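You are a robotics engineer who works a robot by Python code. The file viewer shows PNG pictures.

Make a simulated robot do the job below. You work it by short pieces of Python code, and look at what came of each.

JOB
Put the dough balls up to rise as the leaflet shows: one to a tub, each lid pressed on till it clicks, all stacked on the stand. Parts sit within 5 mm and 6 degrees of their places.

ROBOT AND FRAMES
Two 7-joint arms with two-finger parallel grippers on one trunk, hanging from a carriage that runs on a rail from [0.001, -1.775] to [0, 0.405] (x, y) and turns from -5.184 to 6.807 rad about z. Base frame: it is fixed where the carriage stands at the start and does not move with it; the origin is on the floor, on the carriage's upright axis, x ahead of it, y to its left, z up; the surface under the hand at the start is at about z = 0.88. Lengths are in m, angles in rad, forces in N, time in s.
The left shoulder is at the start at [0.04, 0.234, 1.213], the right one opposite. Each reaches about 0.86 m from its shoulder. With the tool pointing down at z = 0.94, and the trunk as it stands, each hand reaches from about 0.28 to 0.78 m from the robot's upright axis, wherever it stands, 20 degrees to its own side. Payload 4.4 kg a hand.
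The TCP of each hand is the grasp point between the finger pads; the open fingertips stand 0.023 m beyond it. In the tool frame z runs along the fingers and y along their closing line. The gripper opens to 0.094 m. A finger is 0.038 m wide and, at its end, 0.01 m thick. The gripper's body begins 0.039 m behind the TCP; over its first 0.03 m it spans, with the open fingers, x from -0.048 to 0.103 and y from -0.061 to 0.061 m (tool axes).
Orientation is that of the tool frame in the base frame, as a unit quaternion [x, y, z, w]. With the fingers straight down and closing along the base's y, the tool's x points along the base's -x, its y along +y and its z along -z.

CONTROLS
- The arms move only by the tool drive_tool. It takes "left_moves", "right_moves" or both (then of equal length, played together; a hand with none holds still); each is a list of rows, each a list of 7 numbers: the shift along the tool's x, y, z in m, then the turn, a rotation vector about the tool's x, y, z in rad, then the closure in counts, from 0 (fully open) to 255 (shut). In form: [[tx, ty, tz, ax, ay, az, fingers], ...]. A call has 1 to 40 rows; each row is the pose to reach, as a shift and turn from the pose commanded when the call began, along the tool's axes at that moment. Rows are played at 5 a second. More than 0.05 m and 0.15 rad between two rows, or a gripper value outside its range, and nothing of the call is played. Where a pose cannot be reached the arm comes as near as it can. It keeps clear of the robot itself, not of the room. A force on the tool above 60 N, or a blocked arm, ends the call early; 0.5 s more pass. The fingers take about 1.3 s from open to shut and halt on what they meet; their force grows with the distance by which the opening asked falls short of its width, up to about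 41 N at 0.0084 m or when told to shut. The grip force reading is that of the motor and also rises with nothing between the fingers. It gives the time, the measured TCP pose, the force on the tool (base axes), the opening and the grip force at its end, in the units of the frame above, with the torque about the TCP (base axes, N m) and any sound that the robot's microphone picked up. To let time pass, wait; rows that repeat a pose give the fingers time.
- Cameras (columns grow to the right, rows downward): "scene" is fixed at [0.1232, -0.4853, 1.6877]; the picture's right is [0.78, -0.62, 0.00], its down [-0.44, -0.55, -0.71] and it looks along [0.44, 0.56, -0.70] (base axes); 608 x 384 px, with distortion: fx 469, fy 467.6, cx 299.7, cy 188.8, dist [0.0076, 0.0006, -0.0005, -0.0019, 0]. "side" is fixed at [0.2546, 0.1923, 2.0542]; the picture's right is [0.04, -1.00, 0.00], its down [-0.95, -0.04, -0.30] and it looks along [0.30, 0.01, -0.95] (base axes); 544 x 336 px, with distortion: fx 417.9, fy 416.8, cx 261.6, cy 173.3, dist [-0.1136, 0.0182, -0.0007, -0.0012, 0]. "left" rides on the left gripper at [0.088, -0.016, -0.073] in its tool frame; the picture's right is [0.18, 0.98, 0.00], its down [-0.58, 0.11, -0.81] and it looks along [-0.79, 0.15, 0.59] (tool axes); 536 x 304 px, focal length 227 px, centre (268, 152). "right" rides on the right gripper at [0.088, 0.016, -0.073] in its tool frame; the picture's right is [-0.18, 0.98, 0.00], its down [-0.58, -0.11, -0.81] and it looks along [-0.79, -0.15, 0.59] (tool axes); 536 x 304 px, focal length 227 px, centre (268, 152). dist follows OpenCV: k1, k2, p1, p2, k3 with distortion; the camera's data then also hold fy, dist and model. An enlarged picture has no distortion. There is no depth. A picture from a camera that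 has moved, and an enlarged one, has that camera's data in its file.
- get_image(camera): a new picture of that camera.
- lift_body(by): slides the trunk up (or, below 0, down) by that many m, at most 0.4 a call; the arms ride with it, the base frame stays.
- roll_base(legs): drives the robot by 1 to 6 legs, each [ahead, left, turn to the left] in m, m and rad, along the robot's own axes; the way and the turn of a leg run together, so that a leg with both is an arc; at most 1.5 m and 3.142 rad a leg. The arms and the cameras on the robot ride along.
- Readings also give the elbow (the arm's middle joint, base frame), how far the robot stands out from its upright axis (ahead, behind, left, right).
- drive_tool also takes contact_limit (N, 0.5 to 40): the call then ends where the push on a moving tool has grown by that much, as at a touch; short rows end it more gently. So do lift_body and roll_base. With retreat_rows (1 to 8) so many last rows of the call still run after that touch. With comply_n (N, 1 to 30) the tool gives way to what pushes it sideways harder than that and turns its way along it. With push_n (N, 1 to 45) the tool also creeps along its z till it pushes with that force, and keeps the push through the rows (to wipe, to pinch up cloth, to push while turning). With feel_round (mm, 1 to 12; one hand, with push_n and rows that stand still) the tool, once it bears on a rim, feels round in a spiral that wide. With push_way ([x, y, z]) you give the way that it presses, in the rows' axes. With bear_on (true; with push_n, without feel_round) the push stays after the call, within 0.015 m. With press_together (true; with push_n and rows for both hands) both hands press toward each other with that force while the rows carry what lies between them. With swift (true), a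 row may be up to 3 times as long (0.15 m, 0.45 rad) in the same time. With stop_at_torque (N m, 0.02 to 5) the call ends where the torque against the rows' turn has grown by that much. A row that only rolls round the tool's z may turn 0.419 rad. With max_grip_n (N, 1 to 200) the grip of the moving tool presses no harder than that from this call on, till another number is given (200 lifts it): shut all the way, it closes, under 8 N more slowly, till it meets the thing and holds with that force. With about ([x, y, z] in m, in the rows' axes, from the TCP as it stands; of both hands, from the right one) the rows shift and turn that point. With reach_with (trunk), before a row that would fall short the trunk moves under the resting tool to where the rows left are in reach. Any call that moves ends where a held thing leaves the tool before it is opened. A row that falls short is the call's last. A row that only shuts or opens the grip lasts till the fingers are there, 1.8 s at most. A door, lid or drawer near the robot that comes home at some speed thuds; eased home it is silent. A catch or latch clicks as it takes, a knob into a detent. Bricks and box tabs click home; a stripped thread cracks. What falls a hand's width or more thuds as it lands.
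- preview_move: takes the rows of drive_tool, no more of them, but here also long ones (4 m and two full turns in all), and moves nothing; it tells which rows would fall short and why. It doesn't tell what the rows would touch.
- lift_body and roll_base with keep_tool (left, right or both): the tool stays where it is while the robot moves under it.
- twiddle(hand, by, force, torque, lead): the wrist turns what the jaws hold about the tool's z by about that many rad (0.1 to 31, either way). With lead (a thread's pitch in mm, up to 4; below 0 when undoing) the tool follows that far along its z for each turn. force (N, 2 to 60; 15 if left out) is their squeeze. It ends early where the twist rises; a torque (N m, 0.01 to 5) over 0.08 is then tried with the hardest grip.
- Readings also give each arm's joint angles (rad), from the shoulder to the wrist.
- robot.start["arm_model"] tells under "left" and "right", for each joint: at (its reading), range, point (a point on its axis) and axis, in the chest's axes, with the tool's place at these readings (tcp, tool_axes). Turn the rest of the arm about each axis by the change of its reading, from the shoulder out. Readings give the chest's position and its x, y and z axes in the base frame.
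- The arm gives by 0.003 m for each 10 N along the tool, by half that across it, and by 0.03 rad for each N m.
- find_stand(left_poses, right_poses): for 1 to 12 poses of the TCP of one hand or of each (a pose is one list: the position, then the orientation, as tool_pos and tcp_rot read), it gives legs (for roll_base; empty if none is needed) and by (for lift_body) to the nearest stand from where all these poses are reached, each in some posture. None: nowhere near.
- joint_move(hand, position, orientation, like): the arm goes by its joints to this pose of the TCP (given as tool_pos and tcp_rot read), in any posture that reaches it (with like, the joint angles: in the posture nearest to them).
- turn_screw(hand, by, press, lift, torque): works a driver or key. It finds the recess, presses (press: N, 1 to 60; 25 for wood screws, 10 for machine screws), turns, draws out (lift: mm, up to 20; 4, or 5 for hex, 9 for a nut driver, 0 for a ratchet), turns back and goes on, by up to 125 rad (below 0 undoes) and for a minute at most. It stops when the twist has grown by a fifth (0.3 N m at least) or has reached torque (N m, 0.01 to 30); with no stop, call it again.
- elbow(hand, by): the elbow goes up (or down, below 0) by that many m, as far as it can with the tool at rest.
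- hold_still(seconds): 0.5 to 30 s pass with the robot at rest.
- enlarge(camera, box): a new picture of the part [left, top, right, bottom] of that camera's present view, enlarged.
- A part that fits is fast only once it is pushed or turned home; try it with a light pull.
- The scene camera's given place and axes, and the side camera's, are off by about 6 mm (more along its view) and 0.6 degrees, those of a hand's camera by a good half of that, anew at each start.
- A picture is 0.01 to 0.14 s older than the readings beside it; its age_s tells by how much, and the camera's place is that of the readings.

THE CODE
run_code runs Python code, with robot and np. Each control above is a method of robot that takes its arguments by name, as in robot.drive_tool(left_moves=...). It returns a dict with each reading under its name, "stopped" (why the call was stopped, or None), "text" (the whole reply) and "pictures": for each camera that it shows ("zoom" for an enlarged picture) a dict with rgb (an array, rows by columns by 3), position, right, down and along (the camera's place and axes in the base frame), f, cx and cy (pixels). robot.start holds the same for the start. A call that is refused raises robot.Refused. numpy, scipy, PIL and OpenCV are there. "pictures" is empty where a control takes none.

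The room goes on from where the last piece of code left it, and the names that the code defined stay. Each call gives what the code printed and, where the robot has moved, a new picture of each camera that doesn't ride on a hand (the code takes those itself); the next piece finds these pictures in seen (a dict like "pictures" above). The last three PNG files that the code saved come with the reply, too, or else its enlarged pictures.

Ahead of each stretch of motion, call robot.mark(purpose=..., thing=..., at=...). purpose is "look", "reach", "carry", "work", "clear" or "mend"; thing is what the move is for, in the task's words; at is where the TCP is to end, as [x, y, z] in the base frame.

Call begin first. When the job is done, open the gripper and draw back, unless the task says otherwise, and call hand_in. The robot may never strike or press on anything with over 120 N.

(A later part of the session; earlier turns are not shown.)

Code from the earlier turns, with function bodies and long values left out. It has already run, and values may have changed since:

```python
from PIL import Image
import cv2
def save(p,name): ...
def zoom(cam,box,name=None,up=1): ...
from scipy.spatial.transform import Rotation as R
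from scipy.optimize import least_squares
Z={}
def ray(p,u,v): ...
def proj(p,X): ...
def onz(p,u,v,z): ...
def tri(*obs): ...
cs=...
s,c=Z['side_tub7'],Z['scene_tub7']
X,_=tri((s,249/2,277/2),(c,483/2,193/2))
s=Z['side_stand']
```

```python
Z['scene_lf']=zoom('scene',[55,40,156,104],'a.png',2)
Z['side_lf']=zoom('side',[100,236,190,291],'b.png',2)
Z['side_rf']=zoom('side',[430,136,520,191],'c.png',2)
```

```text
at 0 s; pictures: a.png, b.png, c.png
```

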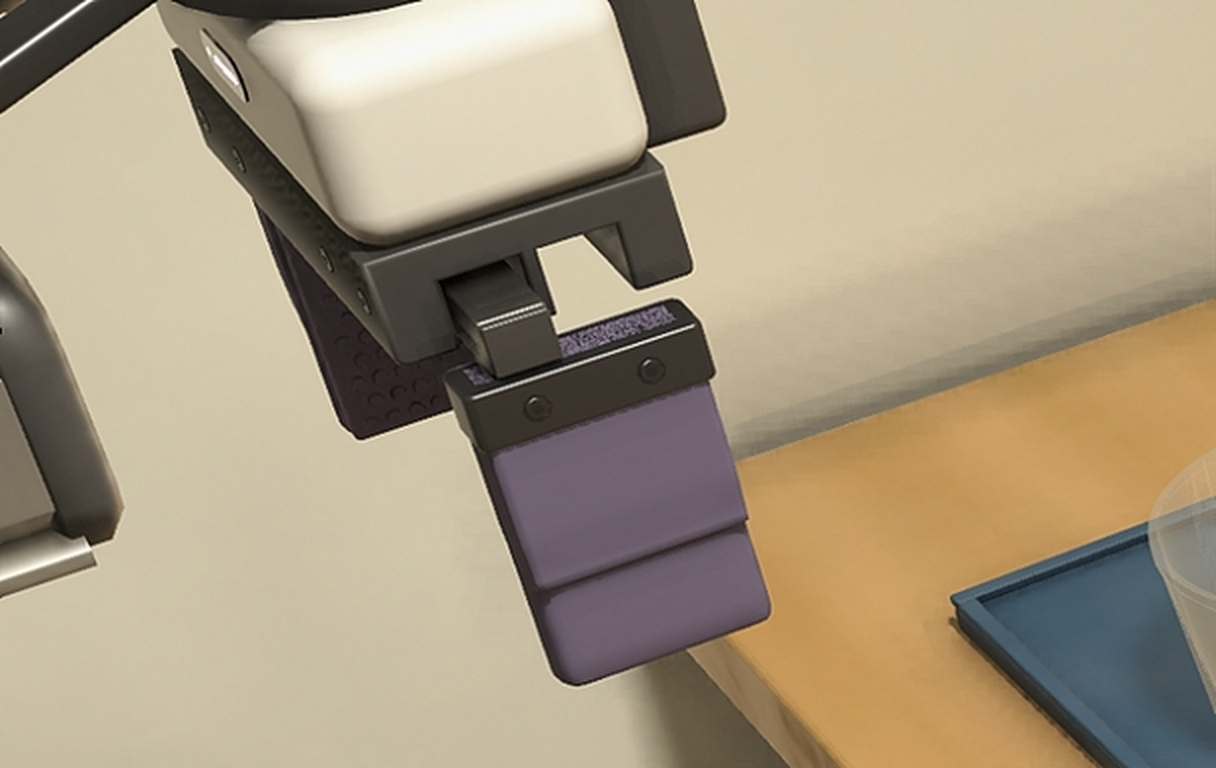

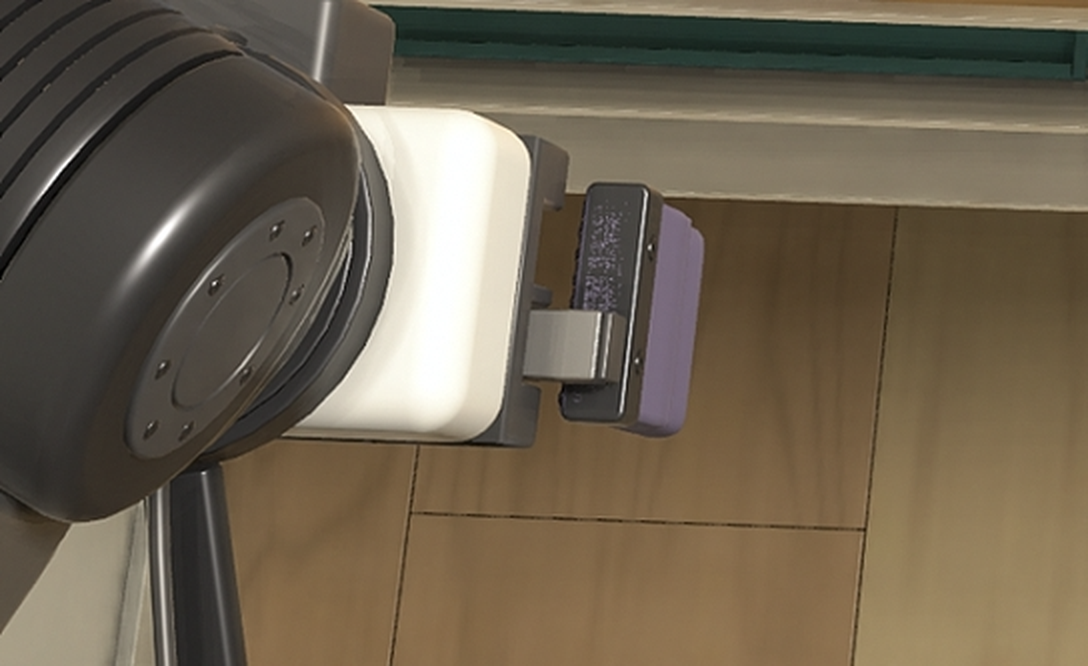

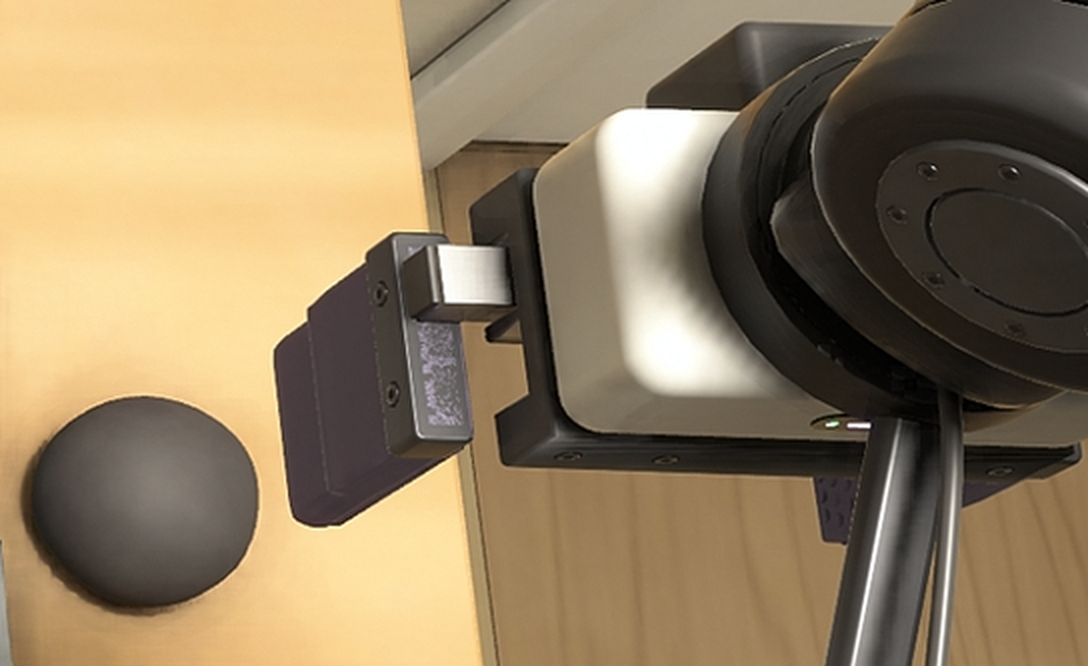

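```python
Z['left_f1']=zoom('left',[0,50,250,200],'a.png',2.5)
Z['left_f2']=zoom('left',[210,60,460,210],'b.png',2.5)
Z['right_f2']=zoom('right',[290,0,536,190],'c.png',2.5)
```

```text
at 0 s; pictures: a.png, b.png, c.png
```

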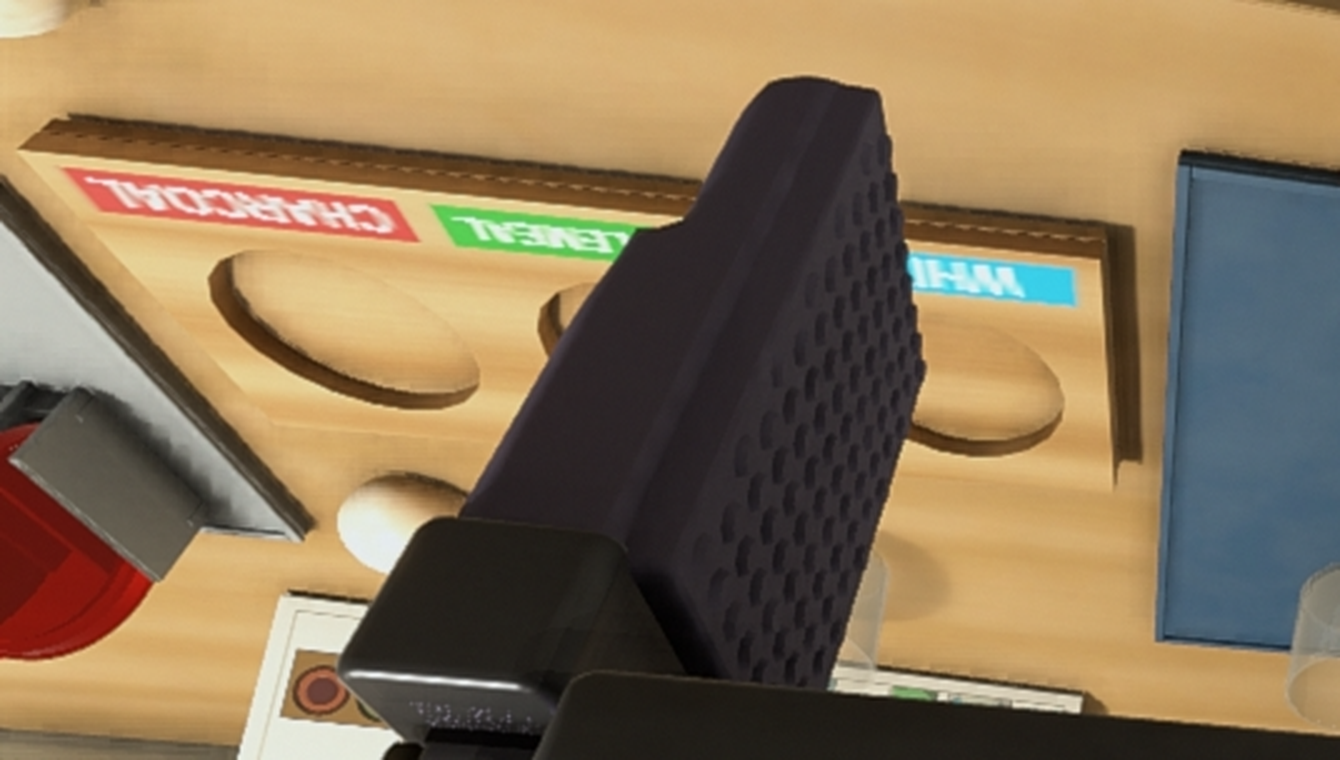

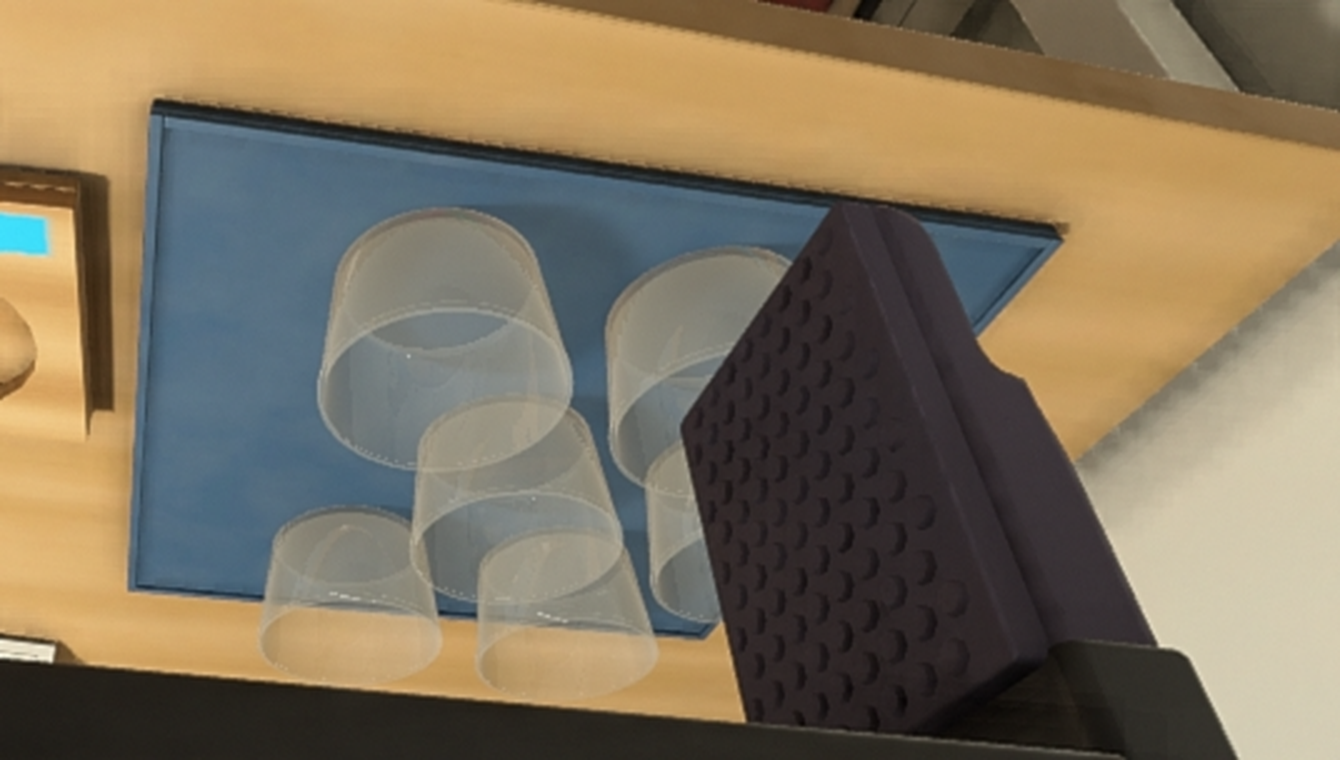

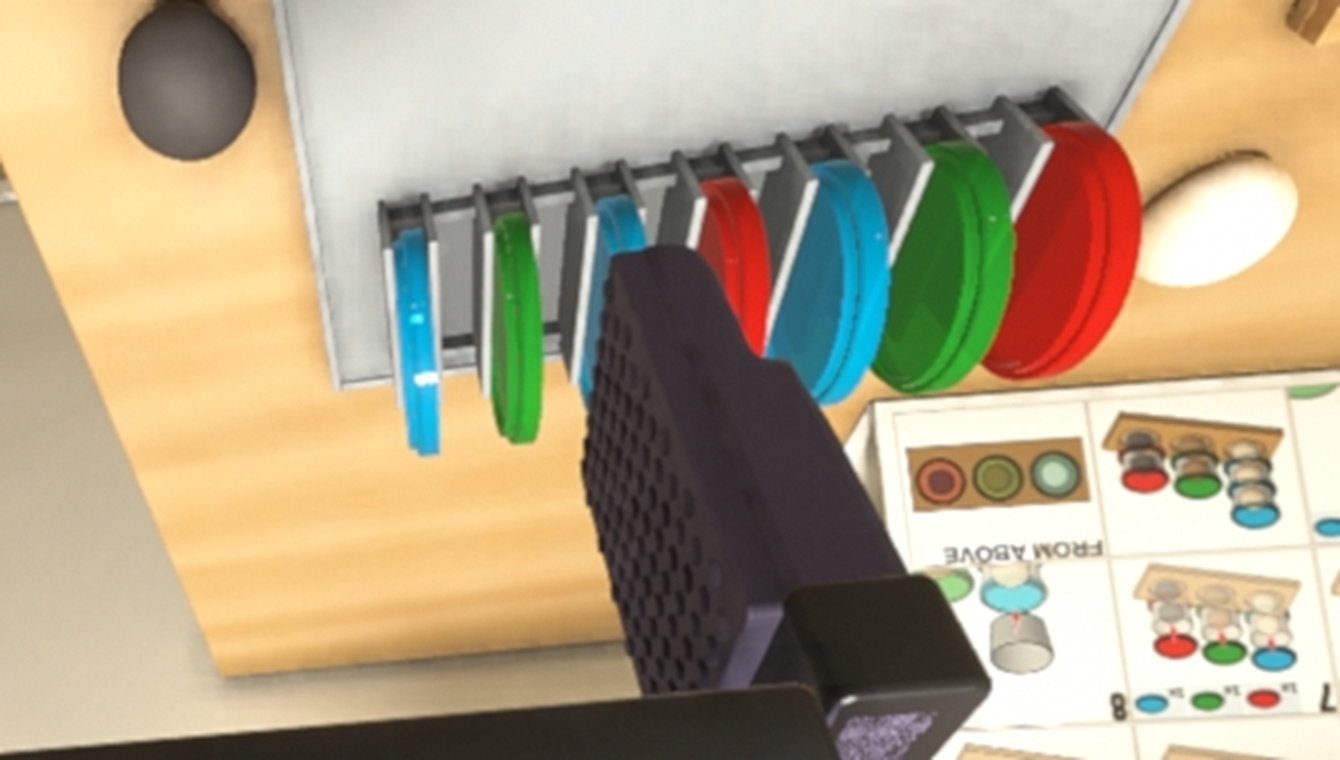

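```python
Z['side_tubs']=zoom('side',[50,100,190,220])
Z['scene_tubs']=zoom('scene',[130,45,290,150])
Z['side_tray']=zoom('side',[305,105,465,235])
Z['side_rack']=zoom('side',[320,110,435,170])
Z['scene_rack']=zoom('scene',[350,155,480,290])
Z['left_0']=robot.get_image(camera='left')['pictures']['left']
Z['right_0']=robot.get_image(camera='right')['pictures']['right']
Z['scene_tray']=zoom('scene',[235,180,480,370],'a.png',2.5)
Z['side_leaf']=zoom('side',[185,0,355,105],'b.png',2.5)
Z['scene_leaf']=zoom('scene',[310,0,490,185],'c.png',2.5)
```

```text
at 0 s; pictures: a.png, b.png, c.png
```

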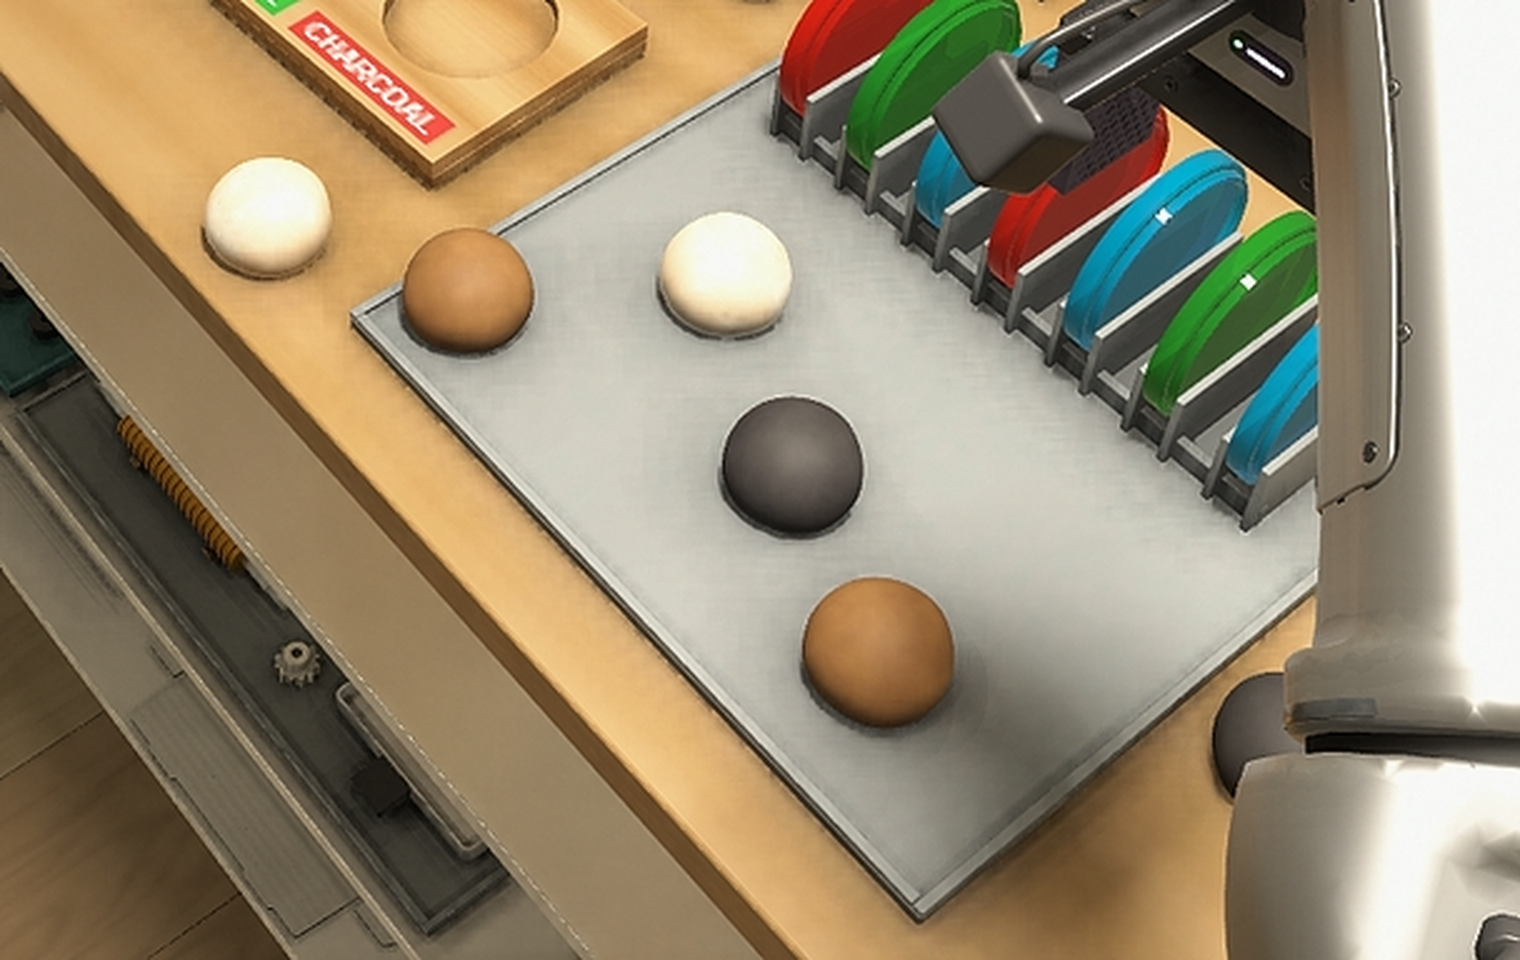

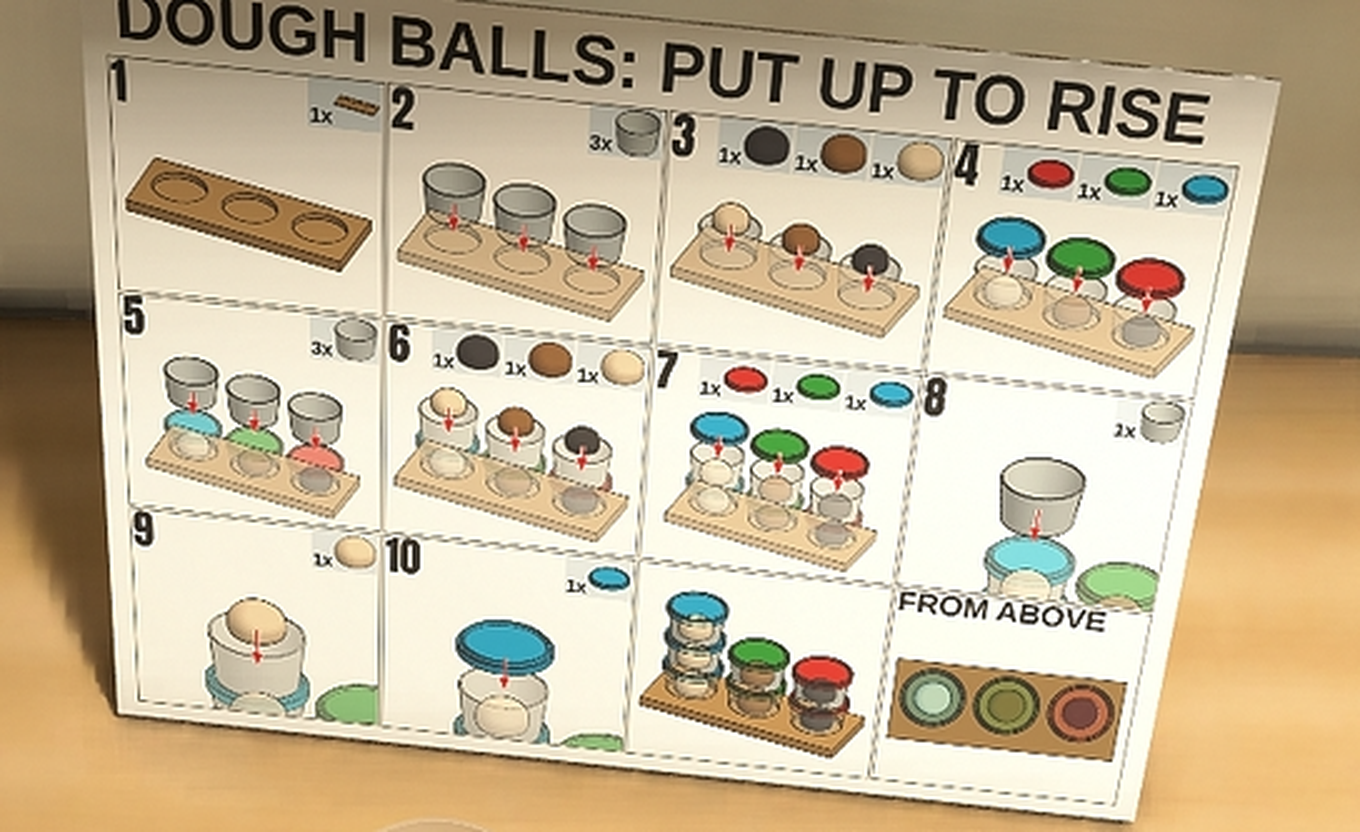

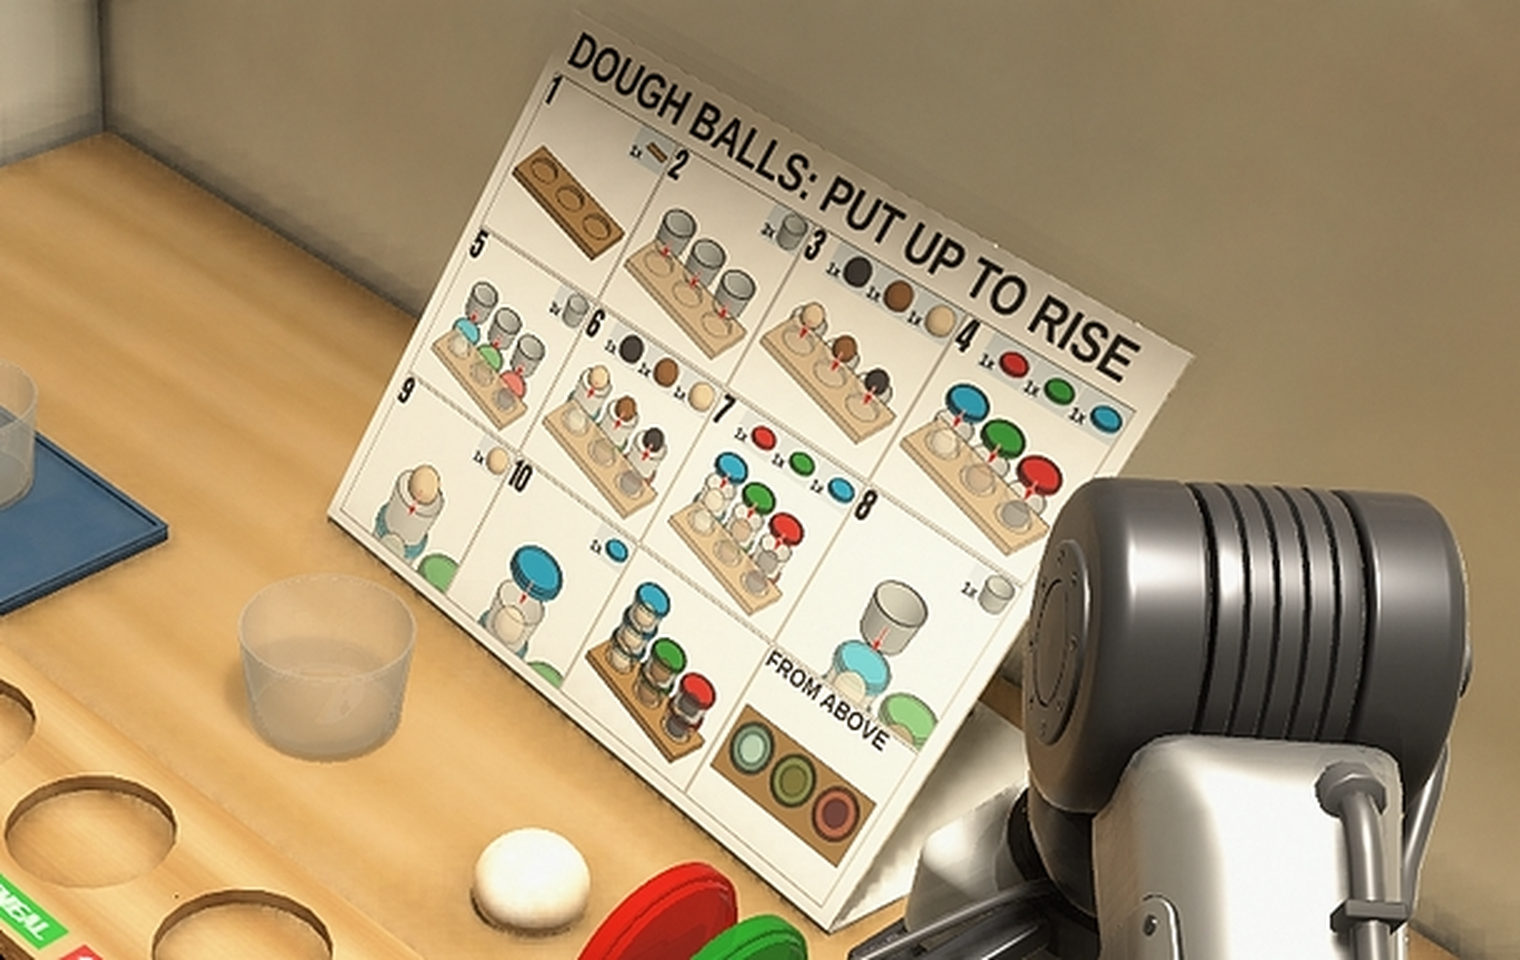

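```python
st=robot.start
def pose(r,h): return np.array(r[h+'_tool_pos'],float),R.from_quat(r[h+'_tcp_rot']),float(r[h+'_gripper_width'])
for k,z in Z.items():
    z['cam']=k.split('_')[0]; z['rd']={h:pose(st,h) for h in('left','right')}
OBS=[]
def ob(k,sc,sig=1.5,**pts):
    for n,(u,v) in pts.items(): OBS.append((k,n,u/sc,v/sc,sig/sc))
ob('side_stand',2,sNL=(59,496),sFL=(71,149),sFR=(975,128),sNR=(993,474),wFL=(85,434),wNL=(83,483),wFR=(360,428),wNR=(360,476),gFL=(389,428),gNL=(389,475),gFR=(663,421),gNR=(664,469),cFL=(692,421),cNL=(693,468),cFR=(967,414),cNR=(970,462))
ob('scene_stand',2,sNL=(158,213),sFL=(443,73),sFR=(1045,524),sNR=(747,714),wFL=(219,199),wNL=(182,217),wFR=(377,329),wNR=(339,350),gFL=(395,344),gNL=(357,365),gFR=(568,489),gNR=(530,511),cFL=(587,504),cNL=(547,527),cFR=(782,663),cNR=(741,690))
ob('left_f1',2.5,2,sNR=(19,149),sFL=(1115,487),cNR=(63,167),cFR=(102,212),cNL=(392,200),cFL=(420,242),gNR=(431,205),gFR=(457,246),wNL=(1074,269),wFL=(1076,306),bNR=(1179,165),bFR=(1156,641),yFL=(301,541))
ob('left_f2',2.5,2,bNR=(150,113),bFR=(128,591),bNL=(1063,239),bFL=(705,639))
ob('side_tubs',2,2,bFL=(297,74),bFR=(890,79),bNR=(851,628),bNL=(207,623))
ob('scene_tubs',2,2,bFL=(705,87),bFR=(1161,412),bNR=(476,730),bNL=(59,331))
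ob('side_tray',2,2,yFL=(186,93),yNL=(186,609),yNR=(788,629))
ob('scene_tray',2.5,2,yNL=(351,313),yNR=(922,914))
ob('side_leaf',2.5,2,lBL=(117,711),lBR=(1135,821),lTR=(1281,79),l1=(107,56),l4=(1238,167),lpFR=(1126,682),lpNR=(1113,760),lpNL=(888,737),lpFL=(898,658),lb4=(1204,189),lb10=(609,578))
ob('scene_leaf',2.5,2,lBL=(329,518),lBR=(829,927),lTR=(1195,356),l1=(555,72),l4=(1136,408),lpFR=(876,800),lpNR=(838,866),lpNL=(709,762),lpFL=(747,703),lb4=(1106,418),lb10=(617,550))
ob('right_f2',2.5,2.5,lBR=(872,402),lpFR=(916,513),lpNR=(908,448),lpNL=(1082,437),lpFL=(1090,500))
ob('left_f1',2.5,3,lBR=(281,595),lBL=(1083,694),lpNR=(296,650))
# rack plates (top near corner, centre of the thickness): p1..p14 from +y
ob('side_lidA',3,3,p1=(360,795),p2=(493,799),p3=(648,806),p5=(933,815),p7=(1222,825),p9=(1508,835),p1f=(353,238))
ob('scene_lidA',2.5,3,p2=(426,586),p4=(624,748),p6=(831,917))
ob('right_lids',3,3,p14=(538,394),p13=(633,377),p12=(747,358),p11=(845,343),p10=(963,324),p8=(1187,289),p6=(1418,252),yFR=(424,686))
ob('right_f2',2.5,2.5,p2=(1050,141),p4=(929,162),p6=(812,181))
ob('scene_rack',2,2.5,p14=(851,678),p12=(756,597),p10=(665,521),p8=(577,451),p6=(494,381),p4=(415,318),p2=(336,256))
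ob('side_rack',2,2.5,p13=(887,454),p11=(754,450),p9=(620,446),p7=(487,442),p5=(352,437),p3=(219,432),p1=(85,428))
# tool-fixed marks: name = hand:kind:sx:sy
def obt(k,sc,h,sig=2,**pts):
    for n,(u,v) in pts.items(): OBS.append((k,h+':'+n,u/sc,v/sc,sig/sc))
obt('scene_lf',2,'left',fs_p_m=(538,408),fs_m_m=(651,370),b2_p_p=(204,118),b1_p_p=(238,159),b1_p_m=(326,259),b2_p_m=(363,300))
obt('scene_lf',2,'left',5,tip_p_p=(357,440))
obt('side_lf',2,'left',fs_m_m=(651,247),fs_p_m=(639,360))
obt('side_rf',2,'right',fs_m_p=(380,294),fs_p_p=(393,394),b2_p_p=(567,458),b1_p_p=(666,461),b1_p_m=(1000,471))
obt('side_rf',2,'right',5,tip_p_m=(822,541))
obt('left_0',2,'left',b2_p_m=(265,432),b1_p_m=(415,443),b1_p_p=(725,464),b2_p_p=(836,471))
obt('right_0',2,'right',b2_p_m=(229,439),b1_p_m=(334,433),b1_p_p=(629,413),b2_p_p=(769,404))
obt('left_f1',2.5,'left',5,tip_p_m=(880,92),tip_m_m=(925,368))
obt('left_f2',2.5,'left',5,tip_p_p=(836,203),tip_m_p=(681,428))
obt('right_f2',2.5,'right',5,tip_p_p=(614,254),tip_m_p=(583,465))
obt('right_0',2,'right',3,tip_p_m=(329,188),tip_m_m=(389,272))
obt('scene_rack',2,'right',b2_p_p=(744,237),b1_p_m=(899,350)) if False else None
CAMS=['scene','side','left','right']
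DEL={c:np.zeros(6) for c in CAMS}
def cor(p,d=None):
    d=DEL[p['cam']] if d is None else d
    M=np.c_[p['right'],p['down'],p['along']]; U,_,Vt=np.linalg.svd(M); M=U@Vt
    M2=M@R.from_rotvec(d[3:]).as_matrix()
    q=dict(p); q['position']=np.array(p['position'])+M@d[:3]; q['right'],q['down'],q['along']=M2.T
    return q
G0=np.array([0.009,0.0135,-0.030, 0.027,0.022,0.040,-0.045, 0.019,0.0,0.023]); GS=np.array([.01,.01,.02,.01,.01,.01,.02,.001,.0007,.0007]); G=G0.copy()
def toolpt(n,w,g):
    kind,sx,sy=n.split('_'); sx=1 if sx=='p' else -1; sy=1 if sy=='p' else -1
    if kind=='fs': return np.array([sx*g[0],sy*(w/2+g[1]),g[2]])
    if kind=='b1': return np.array([sx*g[3],sy*g[4],g[6]])
    if kind=='b2': return np.array([sx*g[3],sy*g[5],g[6]])
    if kind=='tip': return np.array([sx*g[7],sy*(w/2+g[8]),g[9]])
PT={}
LEVEL=[['sNL','sFL','sFR','sNR','wFL','wNL','wFR','wNR','gFL','gNL','gFR','gNR','cFL','cNL','cFR','cNR'],['bFL','bFR','bNR','bNL'],['yFL','yNL','yNR','yFR'],['p%d'%i for i in range(1,15)]+['p1f'],['lBL','lBR']]
def BA(verbose=True):
    global G
    names=sorted({o[1] for o in OBS if ':' not in o[1]})
    for n in names:
        if n not in PT:
            os_=[(cor(Z[o[0]]),o[2],o[3]) for o in OBS if o[1]==n]
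            PT[n]=tri(*os_)[0] if len({tuple(o[0]['position']) for o in os_})>1 else onz(*os_[0],0.92)
    idx={n:i for i,n in enumerate(names)}
    keys=sorted({o[0] for o in OBS})
    groups={k:[o for o in OBS if o[0]==k] for k in keys}
    x0=np.r_[np.concatenate([DEL[c] for c in CAMS]),G,np.concatenate([PT[n] for n in names])]
    def res(x,det=False):
        D={c:x[6*i:6*i+6] for i,c in enumerate(CAMS)}; g=x[24:34]; P=x[34:].reshape(-1,3); out=[];lab=[]
        for k in keys:
            p=cor(Z[k],D[Z[k]['cam']]); X=[];
            for _,n,u,v,s in groups[k]:
                if ':' in n:
                    h,m=n.split(':'); t,r,w=Z[k]['rd'][h]; X.append(t+r.apply(toolpt(m,w,g)))
                else: X.append(P[idx[n]])
            e=(proj(p,np.array(X))-np.array([o[2:4] for o in groups[k]]))/np.array([[o[4]] for o in groups[k]])
            out.append(e.ravel()); lab+=[(k,o[1],ee) for o,ee in zip(groups[k],e)]
        if det: return lab
        for c in CAMS:
            s=1 if c in('scene','side') else 0.6
            out.append(D[c]/(s*np.array([.004,.004,.007,.007,.007,.007])))
        out.append((g-G0)/GS)
        for L in LEVEL:
            zz=np.array([P[idx[n]][2] for n in L if n in idx]); out.append((zz-zz.mean())/0.0003)
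        return np.concatenate(out)
    sol=least_squares(res,x0,x_scale=0.001,loss='soft_l1',f_scale=2)
    x=sol.x
    for i,c in enumerate(CAMS): DEL[c]=x[6*i:6*i+6]
    G=x[24:34]
    for n in names: PT[n]=x[34+3*idx[n]:37+3*idx[n]]
    cov=np.linalg.pinv(sol.jac.T@sol.jac); sd=np.sqrt(np.diag(cov))
    if verbose:
        for c in CAMS: print(c,DEL[c])
        print('G',G,'rms',np.sqrt(np.mean(sol.fun**2)))
        print([(k,n,e.round(1)) for k,n,e in res(x,True) if np.abs(e).max()>2.5])
        for n in ('sNL','sNR','sFL','sFR','bNL','bFR','yNL','yNR','p1','p14','lBL','lBR','lTR'): print(n,PT[n],sd[34+3*idx[n]:37+3*idx[n]])
BA()
```

```text
scene [ 0.0027  0.0022  0.0052 -0.0015 -0.0054 -0.0069]
side [-0.0009 -0.0036  0.0015  0.0008 -0.002   0.0017]
left [-0.001  -0.0015  0.0026  0.0039  0.0045 -0.0061]
right [ 0.0015 -0.0014 -0.0004 -0.0053  0.0015 -0.0017]
G [ 0.0099  0.0163 -0.0342  0.0263  0.022   0.0399 -0.0493  0.0183  0.0014  0.0227] rms 2.368161767905437
[('left_f1', 'sFL', array([-0.7,  2.7])), ('scene_leaf', 'lBL', array([-0.5, -2.5])), ('side_rf', 'right:b1_p_m', array([-45.9,  -0.8]))]
sNL [0.5339 0.4317 0.9004] [0.0008 0.0008 0.0012]
sNR [0.5546 0.0892 0.9002] [0.0008 0.0005 0.0012]
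sFL [0.6688 0.44   0.9002] [0.001  0.0008 0.0012]
sFR [0.6896 0.097  0.9003] [0.001  0.0006 0.0012]
bNL [0.4873 0.7961 0.8883] [0.0009 0.0016 0.0015]
bFR [0.8168 0.4649 0.8884] [0.0015 0.001  0.0014]
yNL [0.4799 0.0497 0.8897] [0.0011 0.001  0.0018]
yNR [ 0.4804 -0.2893  0.8897] [0.0011 0.0008 0.0018]
p1 [0.6956 0.0161 0.9263] [0.001  0.0005 0.0015]
p14 [ 0.6955 -0.2559  0.9263] [0.0012 0.0008 0.0015]
lBL [0.9013 0.4245 0.8836] [0.0017 0.0012 0.0019]
lBR [0.8666 0.0053 0.8838] [0.0015 0.0008 0.0019]
lTR [ 1.0169 -0.0068  1.1435] [0.0016 0.0007 0.0019]
at 0 s; pictures: none, as the robot has not moved
```

```python
OBS[:]=[(o[0],'right:b2_p_m')+o[2:] if (o[0],o[1])==('side_rf','right:b1_p_m') else o for o in OBS]
BA()
from scipy.ndimage import map_coordinates,gaussian_filter
def basis(n):
    n=np.array(n,float);n/=np.linalg.norm(n); a=np.cross([0,1,0],n) if abs(n[1])<0.9 else np.array([1.,0,0])-n*n[0]; a/=np.linalg.norm(a); return a,np.cross(n,a)
def circ(c,r,n=(0,0,1),N=120,a0=0,a1=2*np.pi):
    a,b=basis(n); t=np.linspace(a0,a1,N); return np.array(c)+r*(np.outer(np.cos(t),a)+np.outer(np.sin(t),b))
def overlay(p,curves,name,sc=2,crop=None,dots=True):
    q=cor(p); im=cv2.resize(p['rgb'],None,fx=sc,fy=sc,interpolation=cv2.INTER_CUBIC).copy()
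    cols=[(255,0,255),(0,255,255),(255,255,0),(255,0,0),(0,255,0),(0,0,255)]
    for i,C in enumerate(curves):
        uv=proj(q,C)*sc-0.5
        for u,v in uv:
            if abs(u)<1e4 and abs(v)<1e4: cv2.circle(im,(int(round(u*16)),int(round(v*16))),14,cols[i%6],-1,cv2.LINE_AA,4)
    if crop is not None: im=im[int(crop[1]*sc):int(crop[3]*sc),int(crop[0]*sc):int(crop[2]*sc)]
    if name: Image.fromarray(im).save(name)
    return im
def edges(p,C,rng=3,mode='grad',sig=0.8,thr=0):
    "image points found near the projected curve C"
    q=cor(p); uv=proj(q,C); t=np.gradient(uv,axis=0); t/=np.linalg.norm(t,axis=1)[:,None]+1e-12; nrm=np.c_[t[:,1],-t[:,0]]
    im=p.setdefault('sm%g'%sig,np.dstack([gaussian_filter(p['rgb'][:,:,i].astype(float),sig) for i in range(3)]))
    s=np.arange(-rng-1.5,rng+1.51,0.25); P=uv[:,None,:]+s[None,:,None]*nrm[:,None,:]
    V=0
    for dt in(-1,0,1):
        Q=P+dt*t[:,None,:]
        V=V+np.stack([map_coordinates(im[:,:,i],[Q[...,1]-.5,Q[...,0]-.5],order=1,mode='nearest') for i in range(3)],-1)/3
    if mode=='grad': S=np.linalg.norm(V[:,8:-4]-V[:,4:-8],axis=-1)
    else: g=V.mean(-1); S=g[:,6:-6]-np.maximum(g[:,12:],g[:,:-12])*0.5-0.25*(g[:,12:]+g[:,:-12])
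    j=S.argmax(1); off=s[6:-6][j]; w=S.max(1)
    H,W=im.shape[:2]
    ok=(j>0)&(j<S.shape[1]-1)&(w>thr)&(uv[:,0]>4)&(uv[:,0]<W-4)&(uv[:,1]>4)&(uv[:,1]<H-4)
    return uv+off[:,None]*nrm,nrm,ok,q
def fitcurves(x0,model,rngs=(5,3,2),prior=None):
    "model(x) -> list of (pic,curve,mode)"
    x=np.array(x0,float); x00=x.copy()
    for rng in rngs:
        E=[edges(p,C,rng,m,thr=1.0) for p,C,m in model(x)]
        def res(x):
            o=[((proj(q,C)-e)*n).sum(1)[ok] for (p,C,m),(e,n,ok,q) in zip(model(x),E)]
            if prior is not None: o.append((x-x00)/np.array(prior))
            return np.concatenate(o)
        sol=least_squares(res,x,x_scale=0.001,loss='cauchy',f_scale=0.5); x=sol.x
    return x,(round(float(np.median(np.abs(sol.fun))),2),len(sol.fun))
zs=np.mean([PT[n][2] for n in LEVEL[0]]); print('stand top',zs)
WELL=[]
for u,v in((226,296),(525,289),(824,282)):
    c=onz(cor(Z['side_stand']),u/2,v/2,zs)
    x,q=fitcurves([c[0],c[1],0.042],lambda x:[(Z[k],circ([x[0],x[1],zs],x[2]),'grad') for k in('side_stand','scene_stand')],rngs=(2,1.5,1.5)); print(x,q); WELL.append(x)
overlay(Z['scene_stand'],[circ([w[0],w[1],zs],w[2],N=50) for w in WELL]+[circ([w[0],w[1],zs-0.01],w[2],N=50) for w in WELL],'a.png',2.5)
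TUB=[]
for u,v in((612,486),(395,486),(526,306),(314,306),(652,138),(445,136)):
    c=onz(cor(Z['side_tubs']),u/2,v/2,0.94)
    x,q=fitcurves([c[0],c[1],0.94,0.0445],lambda x:[(Z[k],circ(x[:3],x[3]),'ridge') for k in('side_tubs','scene_tubs')]); print(x,q); TUB.append(x)
c=onz(cor(Z['side_tub7']),249/2,277/2,0.935)
x,q=fitcurves([c[0],c[1],0.935,0.0445],lambda x:[(Z[k],circ(x[:3],x[3]),'ridge') for k in('side_tub7','scene_tub7')],rngs=(8,5,3,2)); print(x,q); TUB.append(x)
overlay(Z['scene_tubs'],[circ(t[:3],t[3],N=50) for t in TUB[:6]],'b.png',2.5)
overlay(Z['scene_tub7'],[circ(x[:3],x[3],N=50),circ([x[0],x[1],0.88],0.04,N=50)],'c.png',4,crop=(140,30,340,230));
```

```text
scene [ 0.0014  0.0023  0.004  -0.0017 -0.0039 -0.0072]
side [-0.0024 -0.0027  0.0007  0.0019 -0.0006  0.0022]
left [-0.0008 -0.0017  0.0034  0.004   0.0039 -0.0059]
right [ 0.0015 -0.0016  0.0005 -0.0054  0.0009 -0.0016]
G [ 0.01    0.0156 -0.0336  0.0264  0.0216  0.0395 -0.049   0.0183  0.0012  0.0227] rms 0.45630338640713214
[('left_f1', 'sFL', array([-0.6,  2.7]))]
sNL [0.5344 0.4318 0.8997] [0.0008 0.0008 0.0012]
sNR [0.5549 0.089  0.8996] [0.0008 0.0005 0.0012]
sFL [0.6695 0.4401 0.8996] [0.001  0.0008 0.0012]
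sFR [0.6901 0.0967 0.8996] [0.001  0.0006 0.0012]
bNL [0.488  0.7962 0.8876] [0.0009 0.0016 0.0014]
bFR [0.8177 0.4648 0.8876] [0.0014 0.001  0.0014]
yNL [0.4801 0.0495 0.889 ] [0.0011 0.001  0.0018]
yNR [ 0.4804 -0.29    0.8891] [0.0011 0.0008 0.0018]
p1 [0.696  0.0157 0.9261] [0.001  0.0005 0.0015]
p14 [ 0.6958 -0.2565  0.9261] [0.0012 0.0007 0.0015]
lBL [0.9024 0.4244 0.883 ] [0.0017 0.0012 0.0019]
lBR [0.8674 0.0047 0.8832] [0.0015 0.0007 0.0019]
lTR [ 1.0176 -0.0074  1.1437] [0.0016 0.0006 0.0019]
stand top 0.8997231107708243
[0.6135 0.3766 0.0421] (0.25, 240)
[0.6202 0.2648 0.0421] (0.24, 240)
[0.6269 0.1529 0.0421] (0.24, 240)
[0.5566 0.5711 0.9445 0.0449] (0.23, 236)
[0.5538 0.6835 0.9441 0.0449] (0.23, 217)
[0.6524 0.63   0.9441 0.0449] (0.21, 237)
[0.6497 0.7423 0.9438 0.0449] (0.24, 206)
[0.7511 0.5763 0.9443 0.045 ] (0.24, 225)
[0.7484 0.6887 0.9438 0.045 ] (0.23, 209)
[0.7851 0.2848 0.9367 0.045 ] (0.24, 238)
at 0 s; pictures: a.png, b.png, c.png
```

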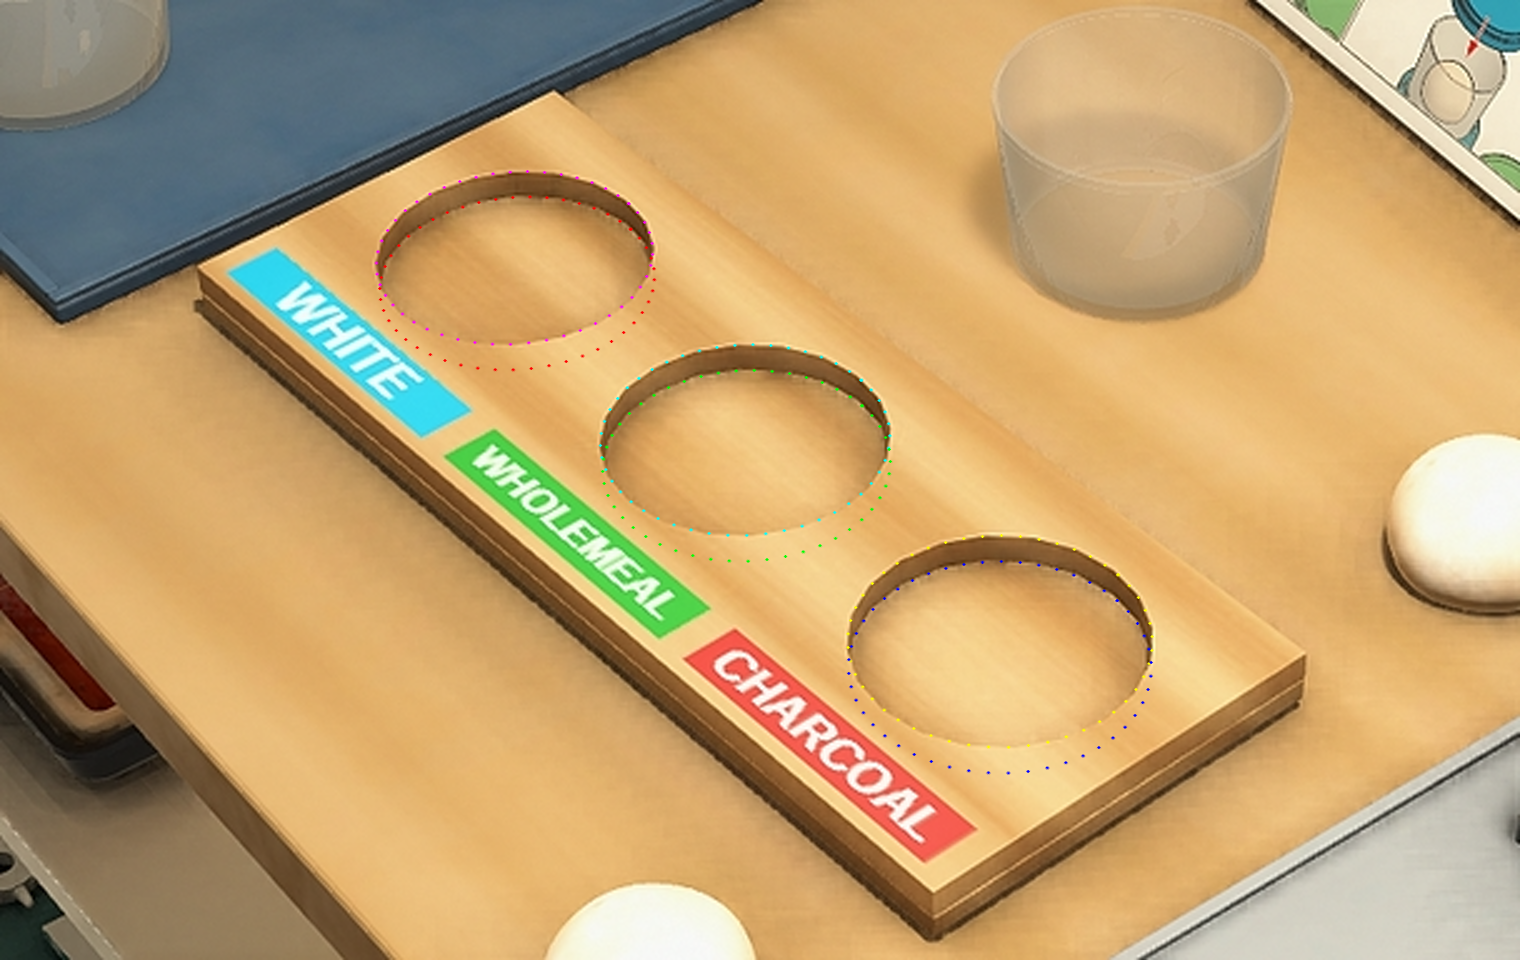

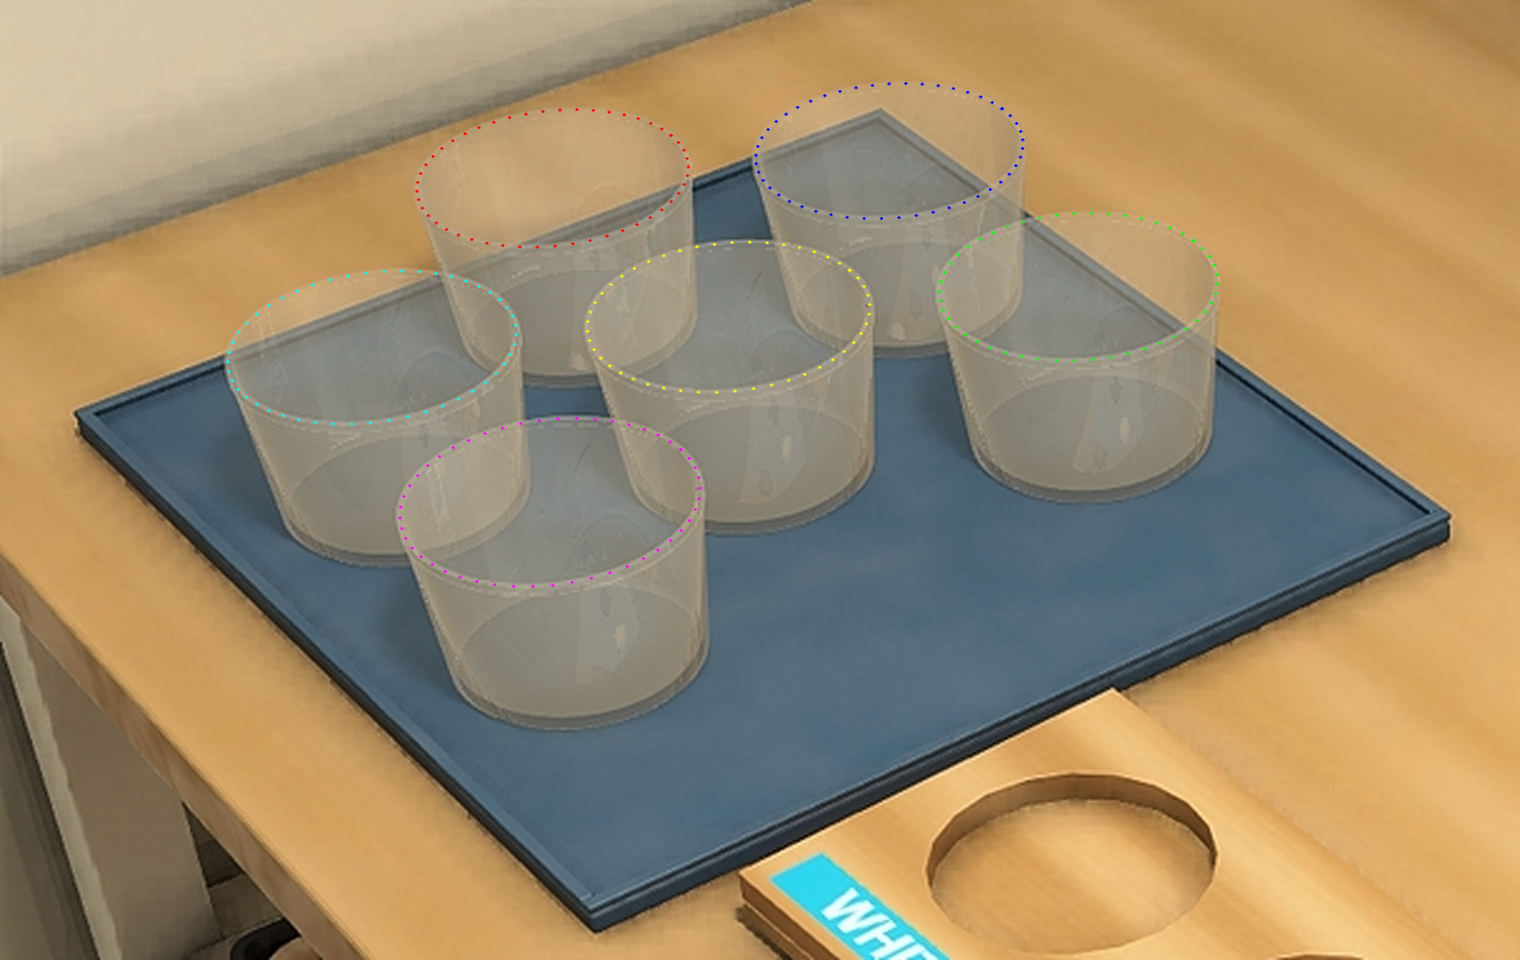

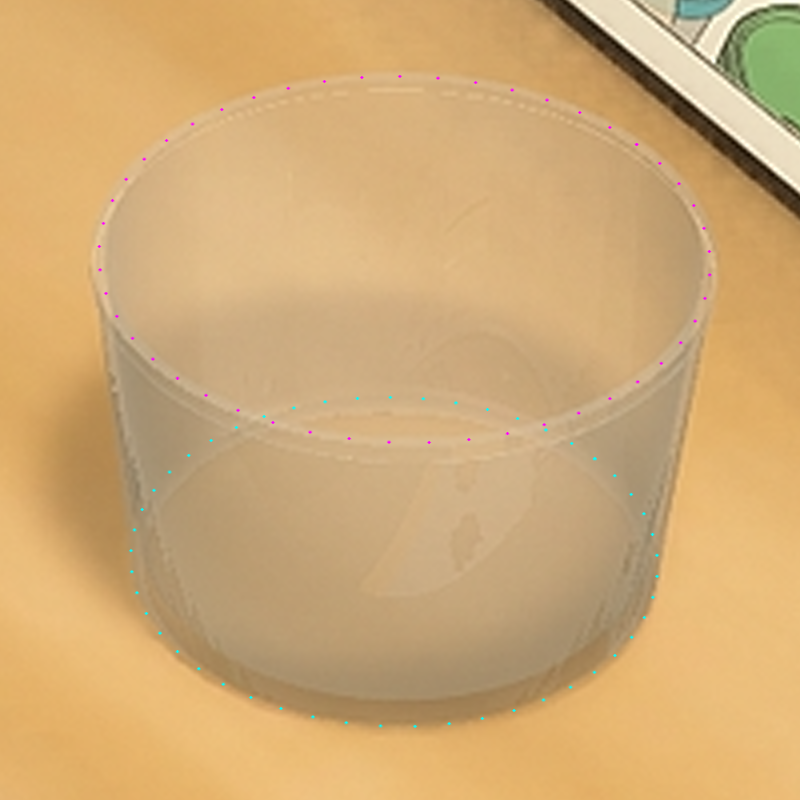

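```python
def lidc(x,n=(0,-1,0),N=60):
    c=np.array(x[:3]);n=np.array(n,float)
    return [circ(c,x[3],n,N),circ(c+n*x[4],x[3],n,N),circ(c+n*x[5],x[6],n,N)]
def arc(c,r,a0,a1,n=(0,-1,0),N=60): # angle from +x through +z
    t=np.radians(np.linspace(a0,a1,N)); n=np.array(n,float); n/=np.linalg.norm(n); a=np.array([1.,0,0])-n*n[0]; a/=np.linalg.norm(a); b=np.cross(n,a)
    if b[2]<0:b=-b
    return np.array(c)+r*(np.outer(np.cos(t),a)+np.outer(np.sin(t),b))
# initial guess from picks on the first red lid
s=cor(Z['side_lidA']); 
x=[0.738,0.0125,0.944,0.0495,0.009,0.013,0.044]
overlay(Z['side_lidA'],lidc(x),'a.png',4,crop=(60,20,300,310)); overlay(Z['scene_lidA'],lidc(x),'b.png',4,crop=(110,20,420,300));
print([ (n,PT[n].round(4)) for n in PT if n[0]=='p'])
```

```text
[('p1', array([0.696 , 0.0157, 0.9261])), ('p10', array([ 0.6961, -0.1723,  0.9261])), ('p11', array([ 0.696 , -0.1949,  0.9261])), ('p12', array([ 0.6958, -0.2144,  0.9261])), ('p13', array([ 0.696 , -0.2367,  0.9261])), ('p14', array([ 0.6958, -0.2565,  0.9261])), ('p1f', array([0.7857, 0.0155, 0.9261])), ('p2', array([ 0.6959, -0.0036,  0.9262])), ('p3', array([ 0.6959, -0.0266,  0.9261])), ('p4', array([ 0.6961, -0.0458,  0.9261])), ('p5', array([ 0.6959, -0.0684,  0.9261])), ('p6', array([ 0.6963, -0.0881,  0.9261])), ('p7', array([ 0.6958, -0.1109,  0.9261])), ('p8', array([ 0.6961, -0.1302,  0.9261])), ('p9', array([ 0.6958, -0.1527,  0.9261]))]
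at 0 s; pictures: a.png, b.png
```

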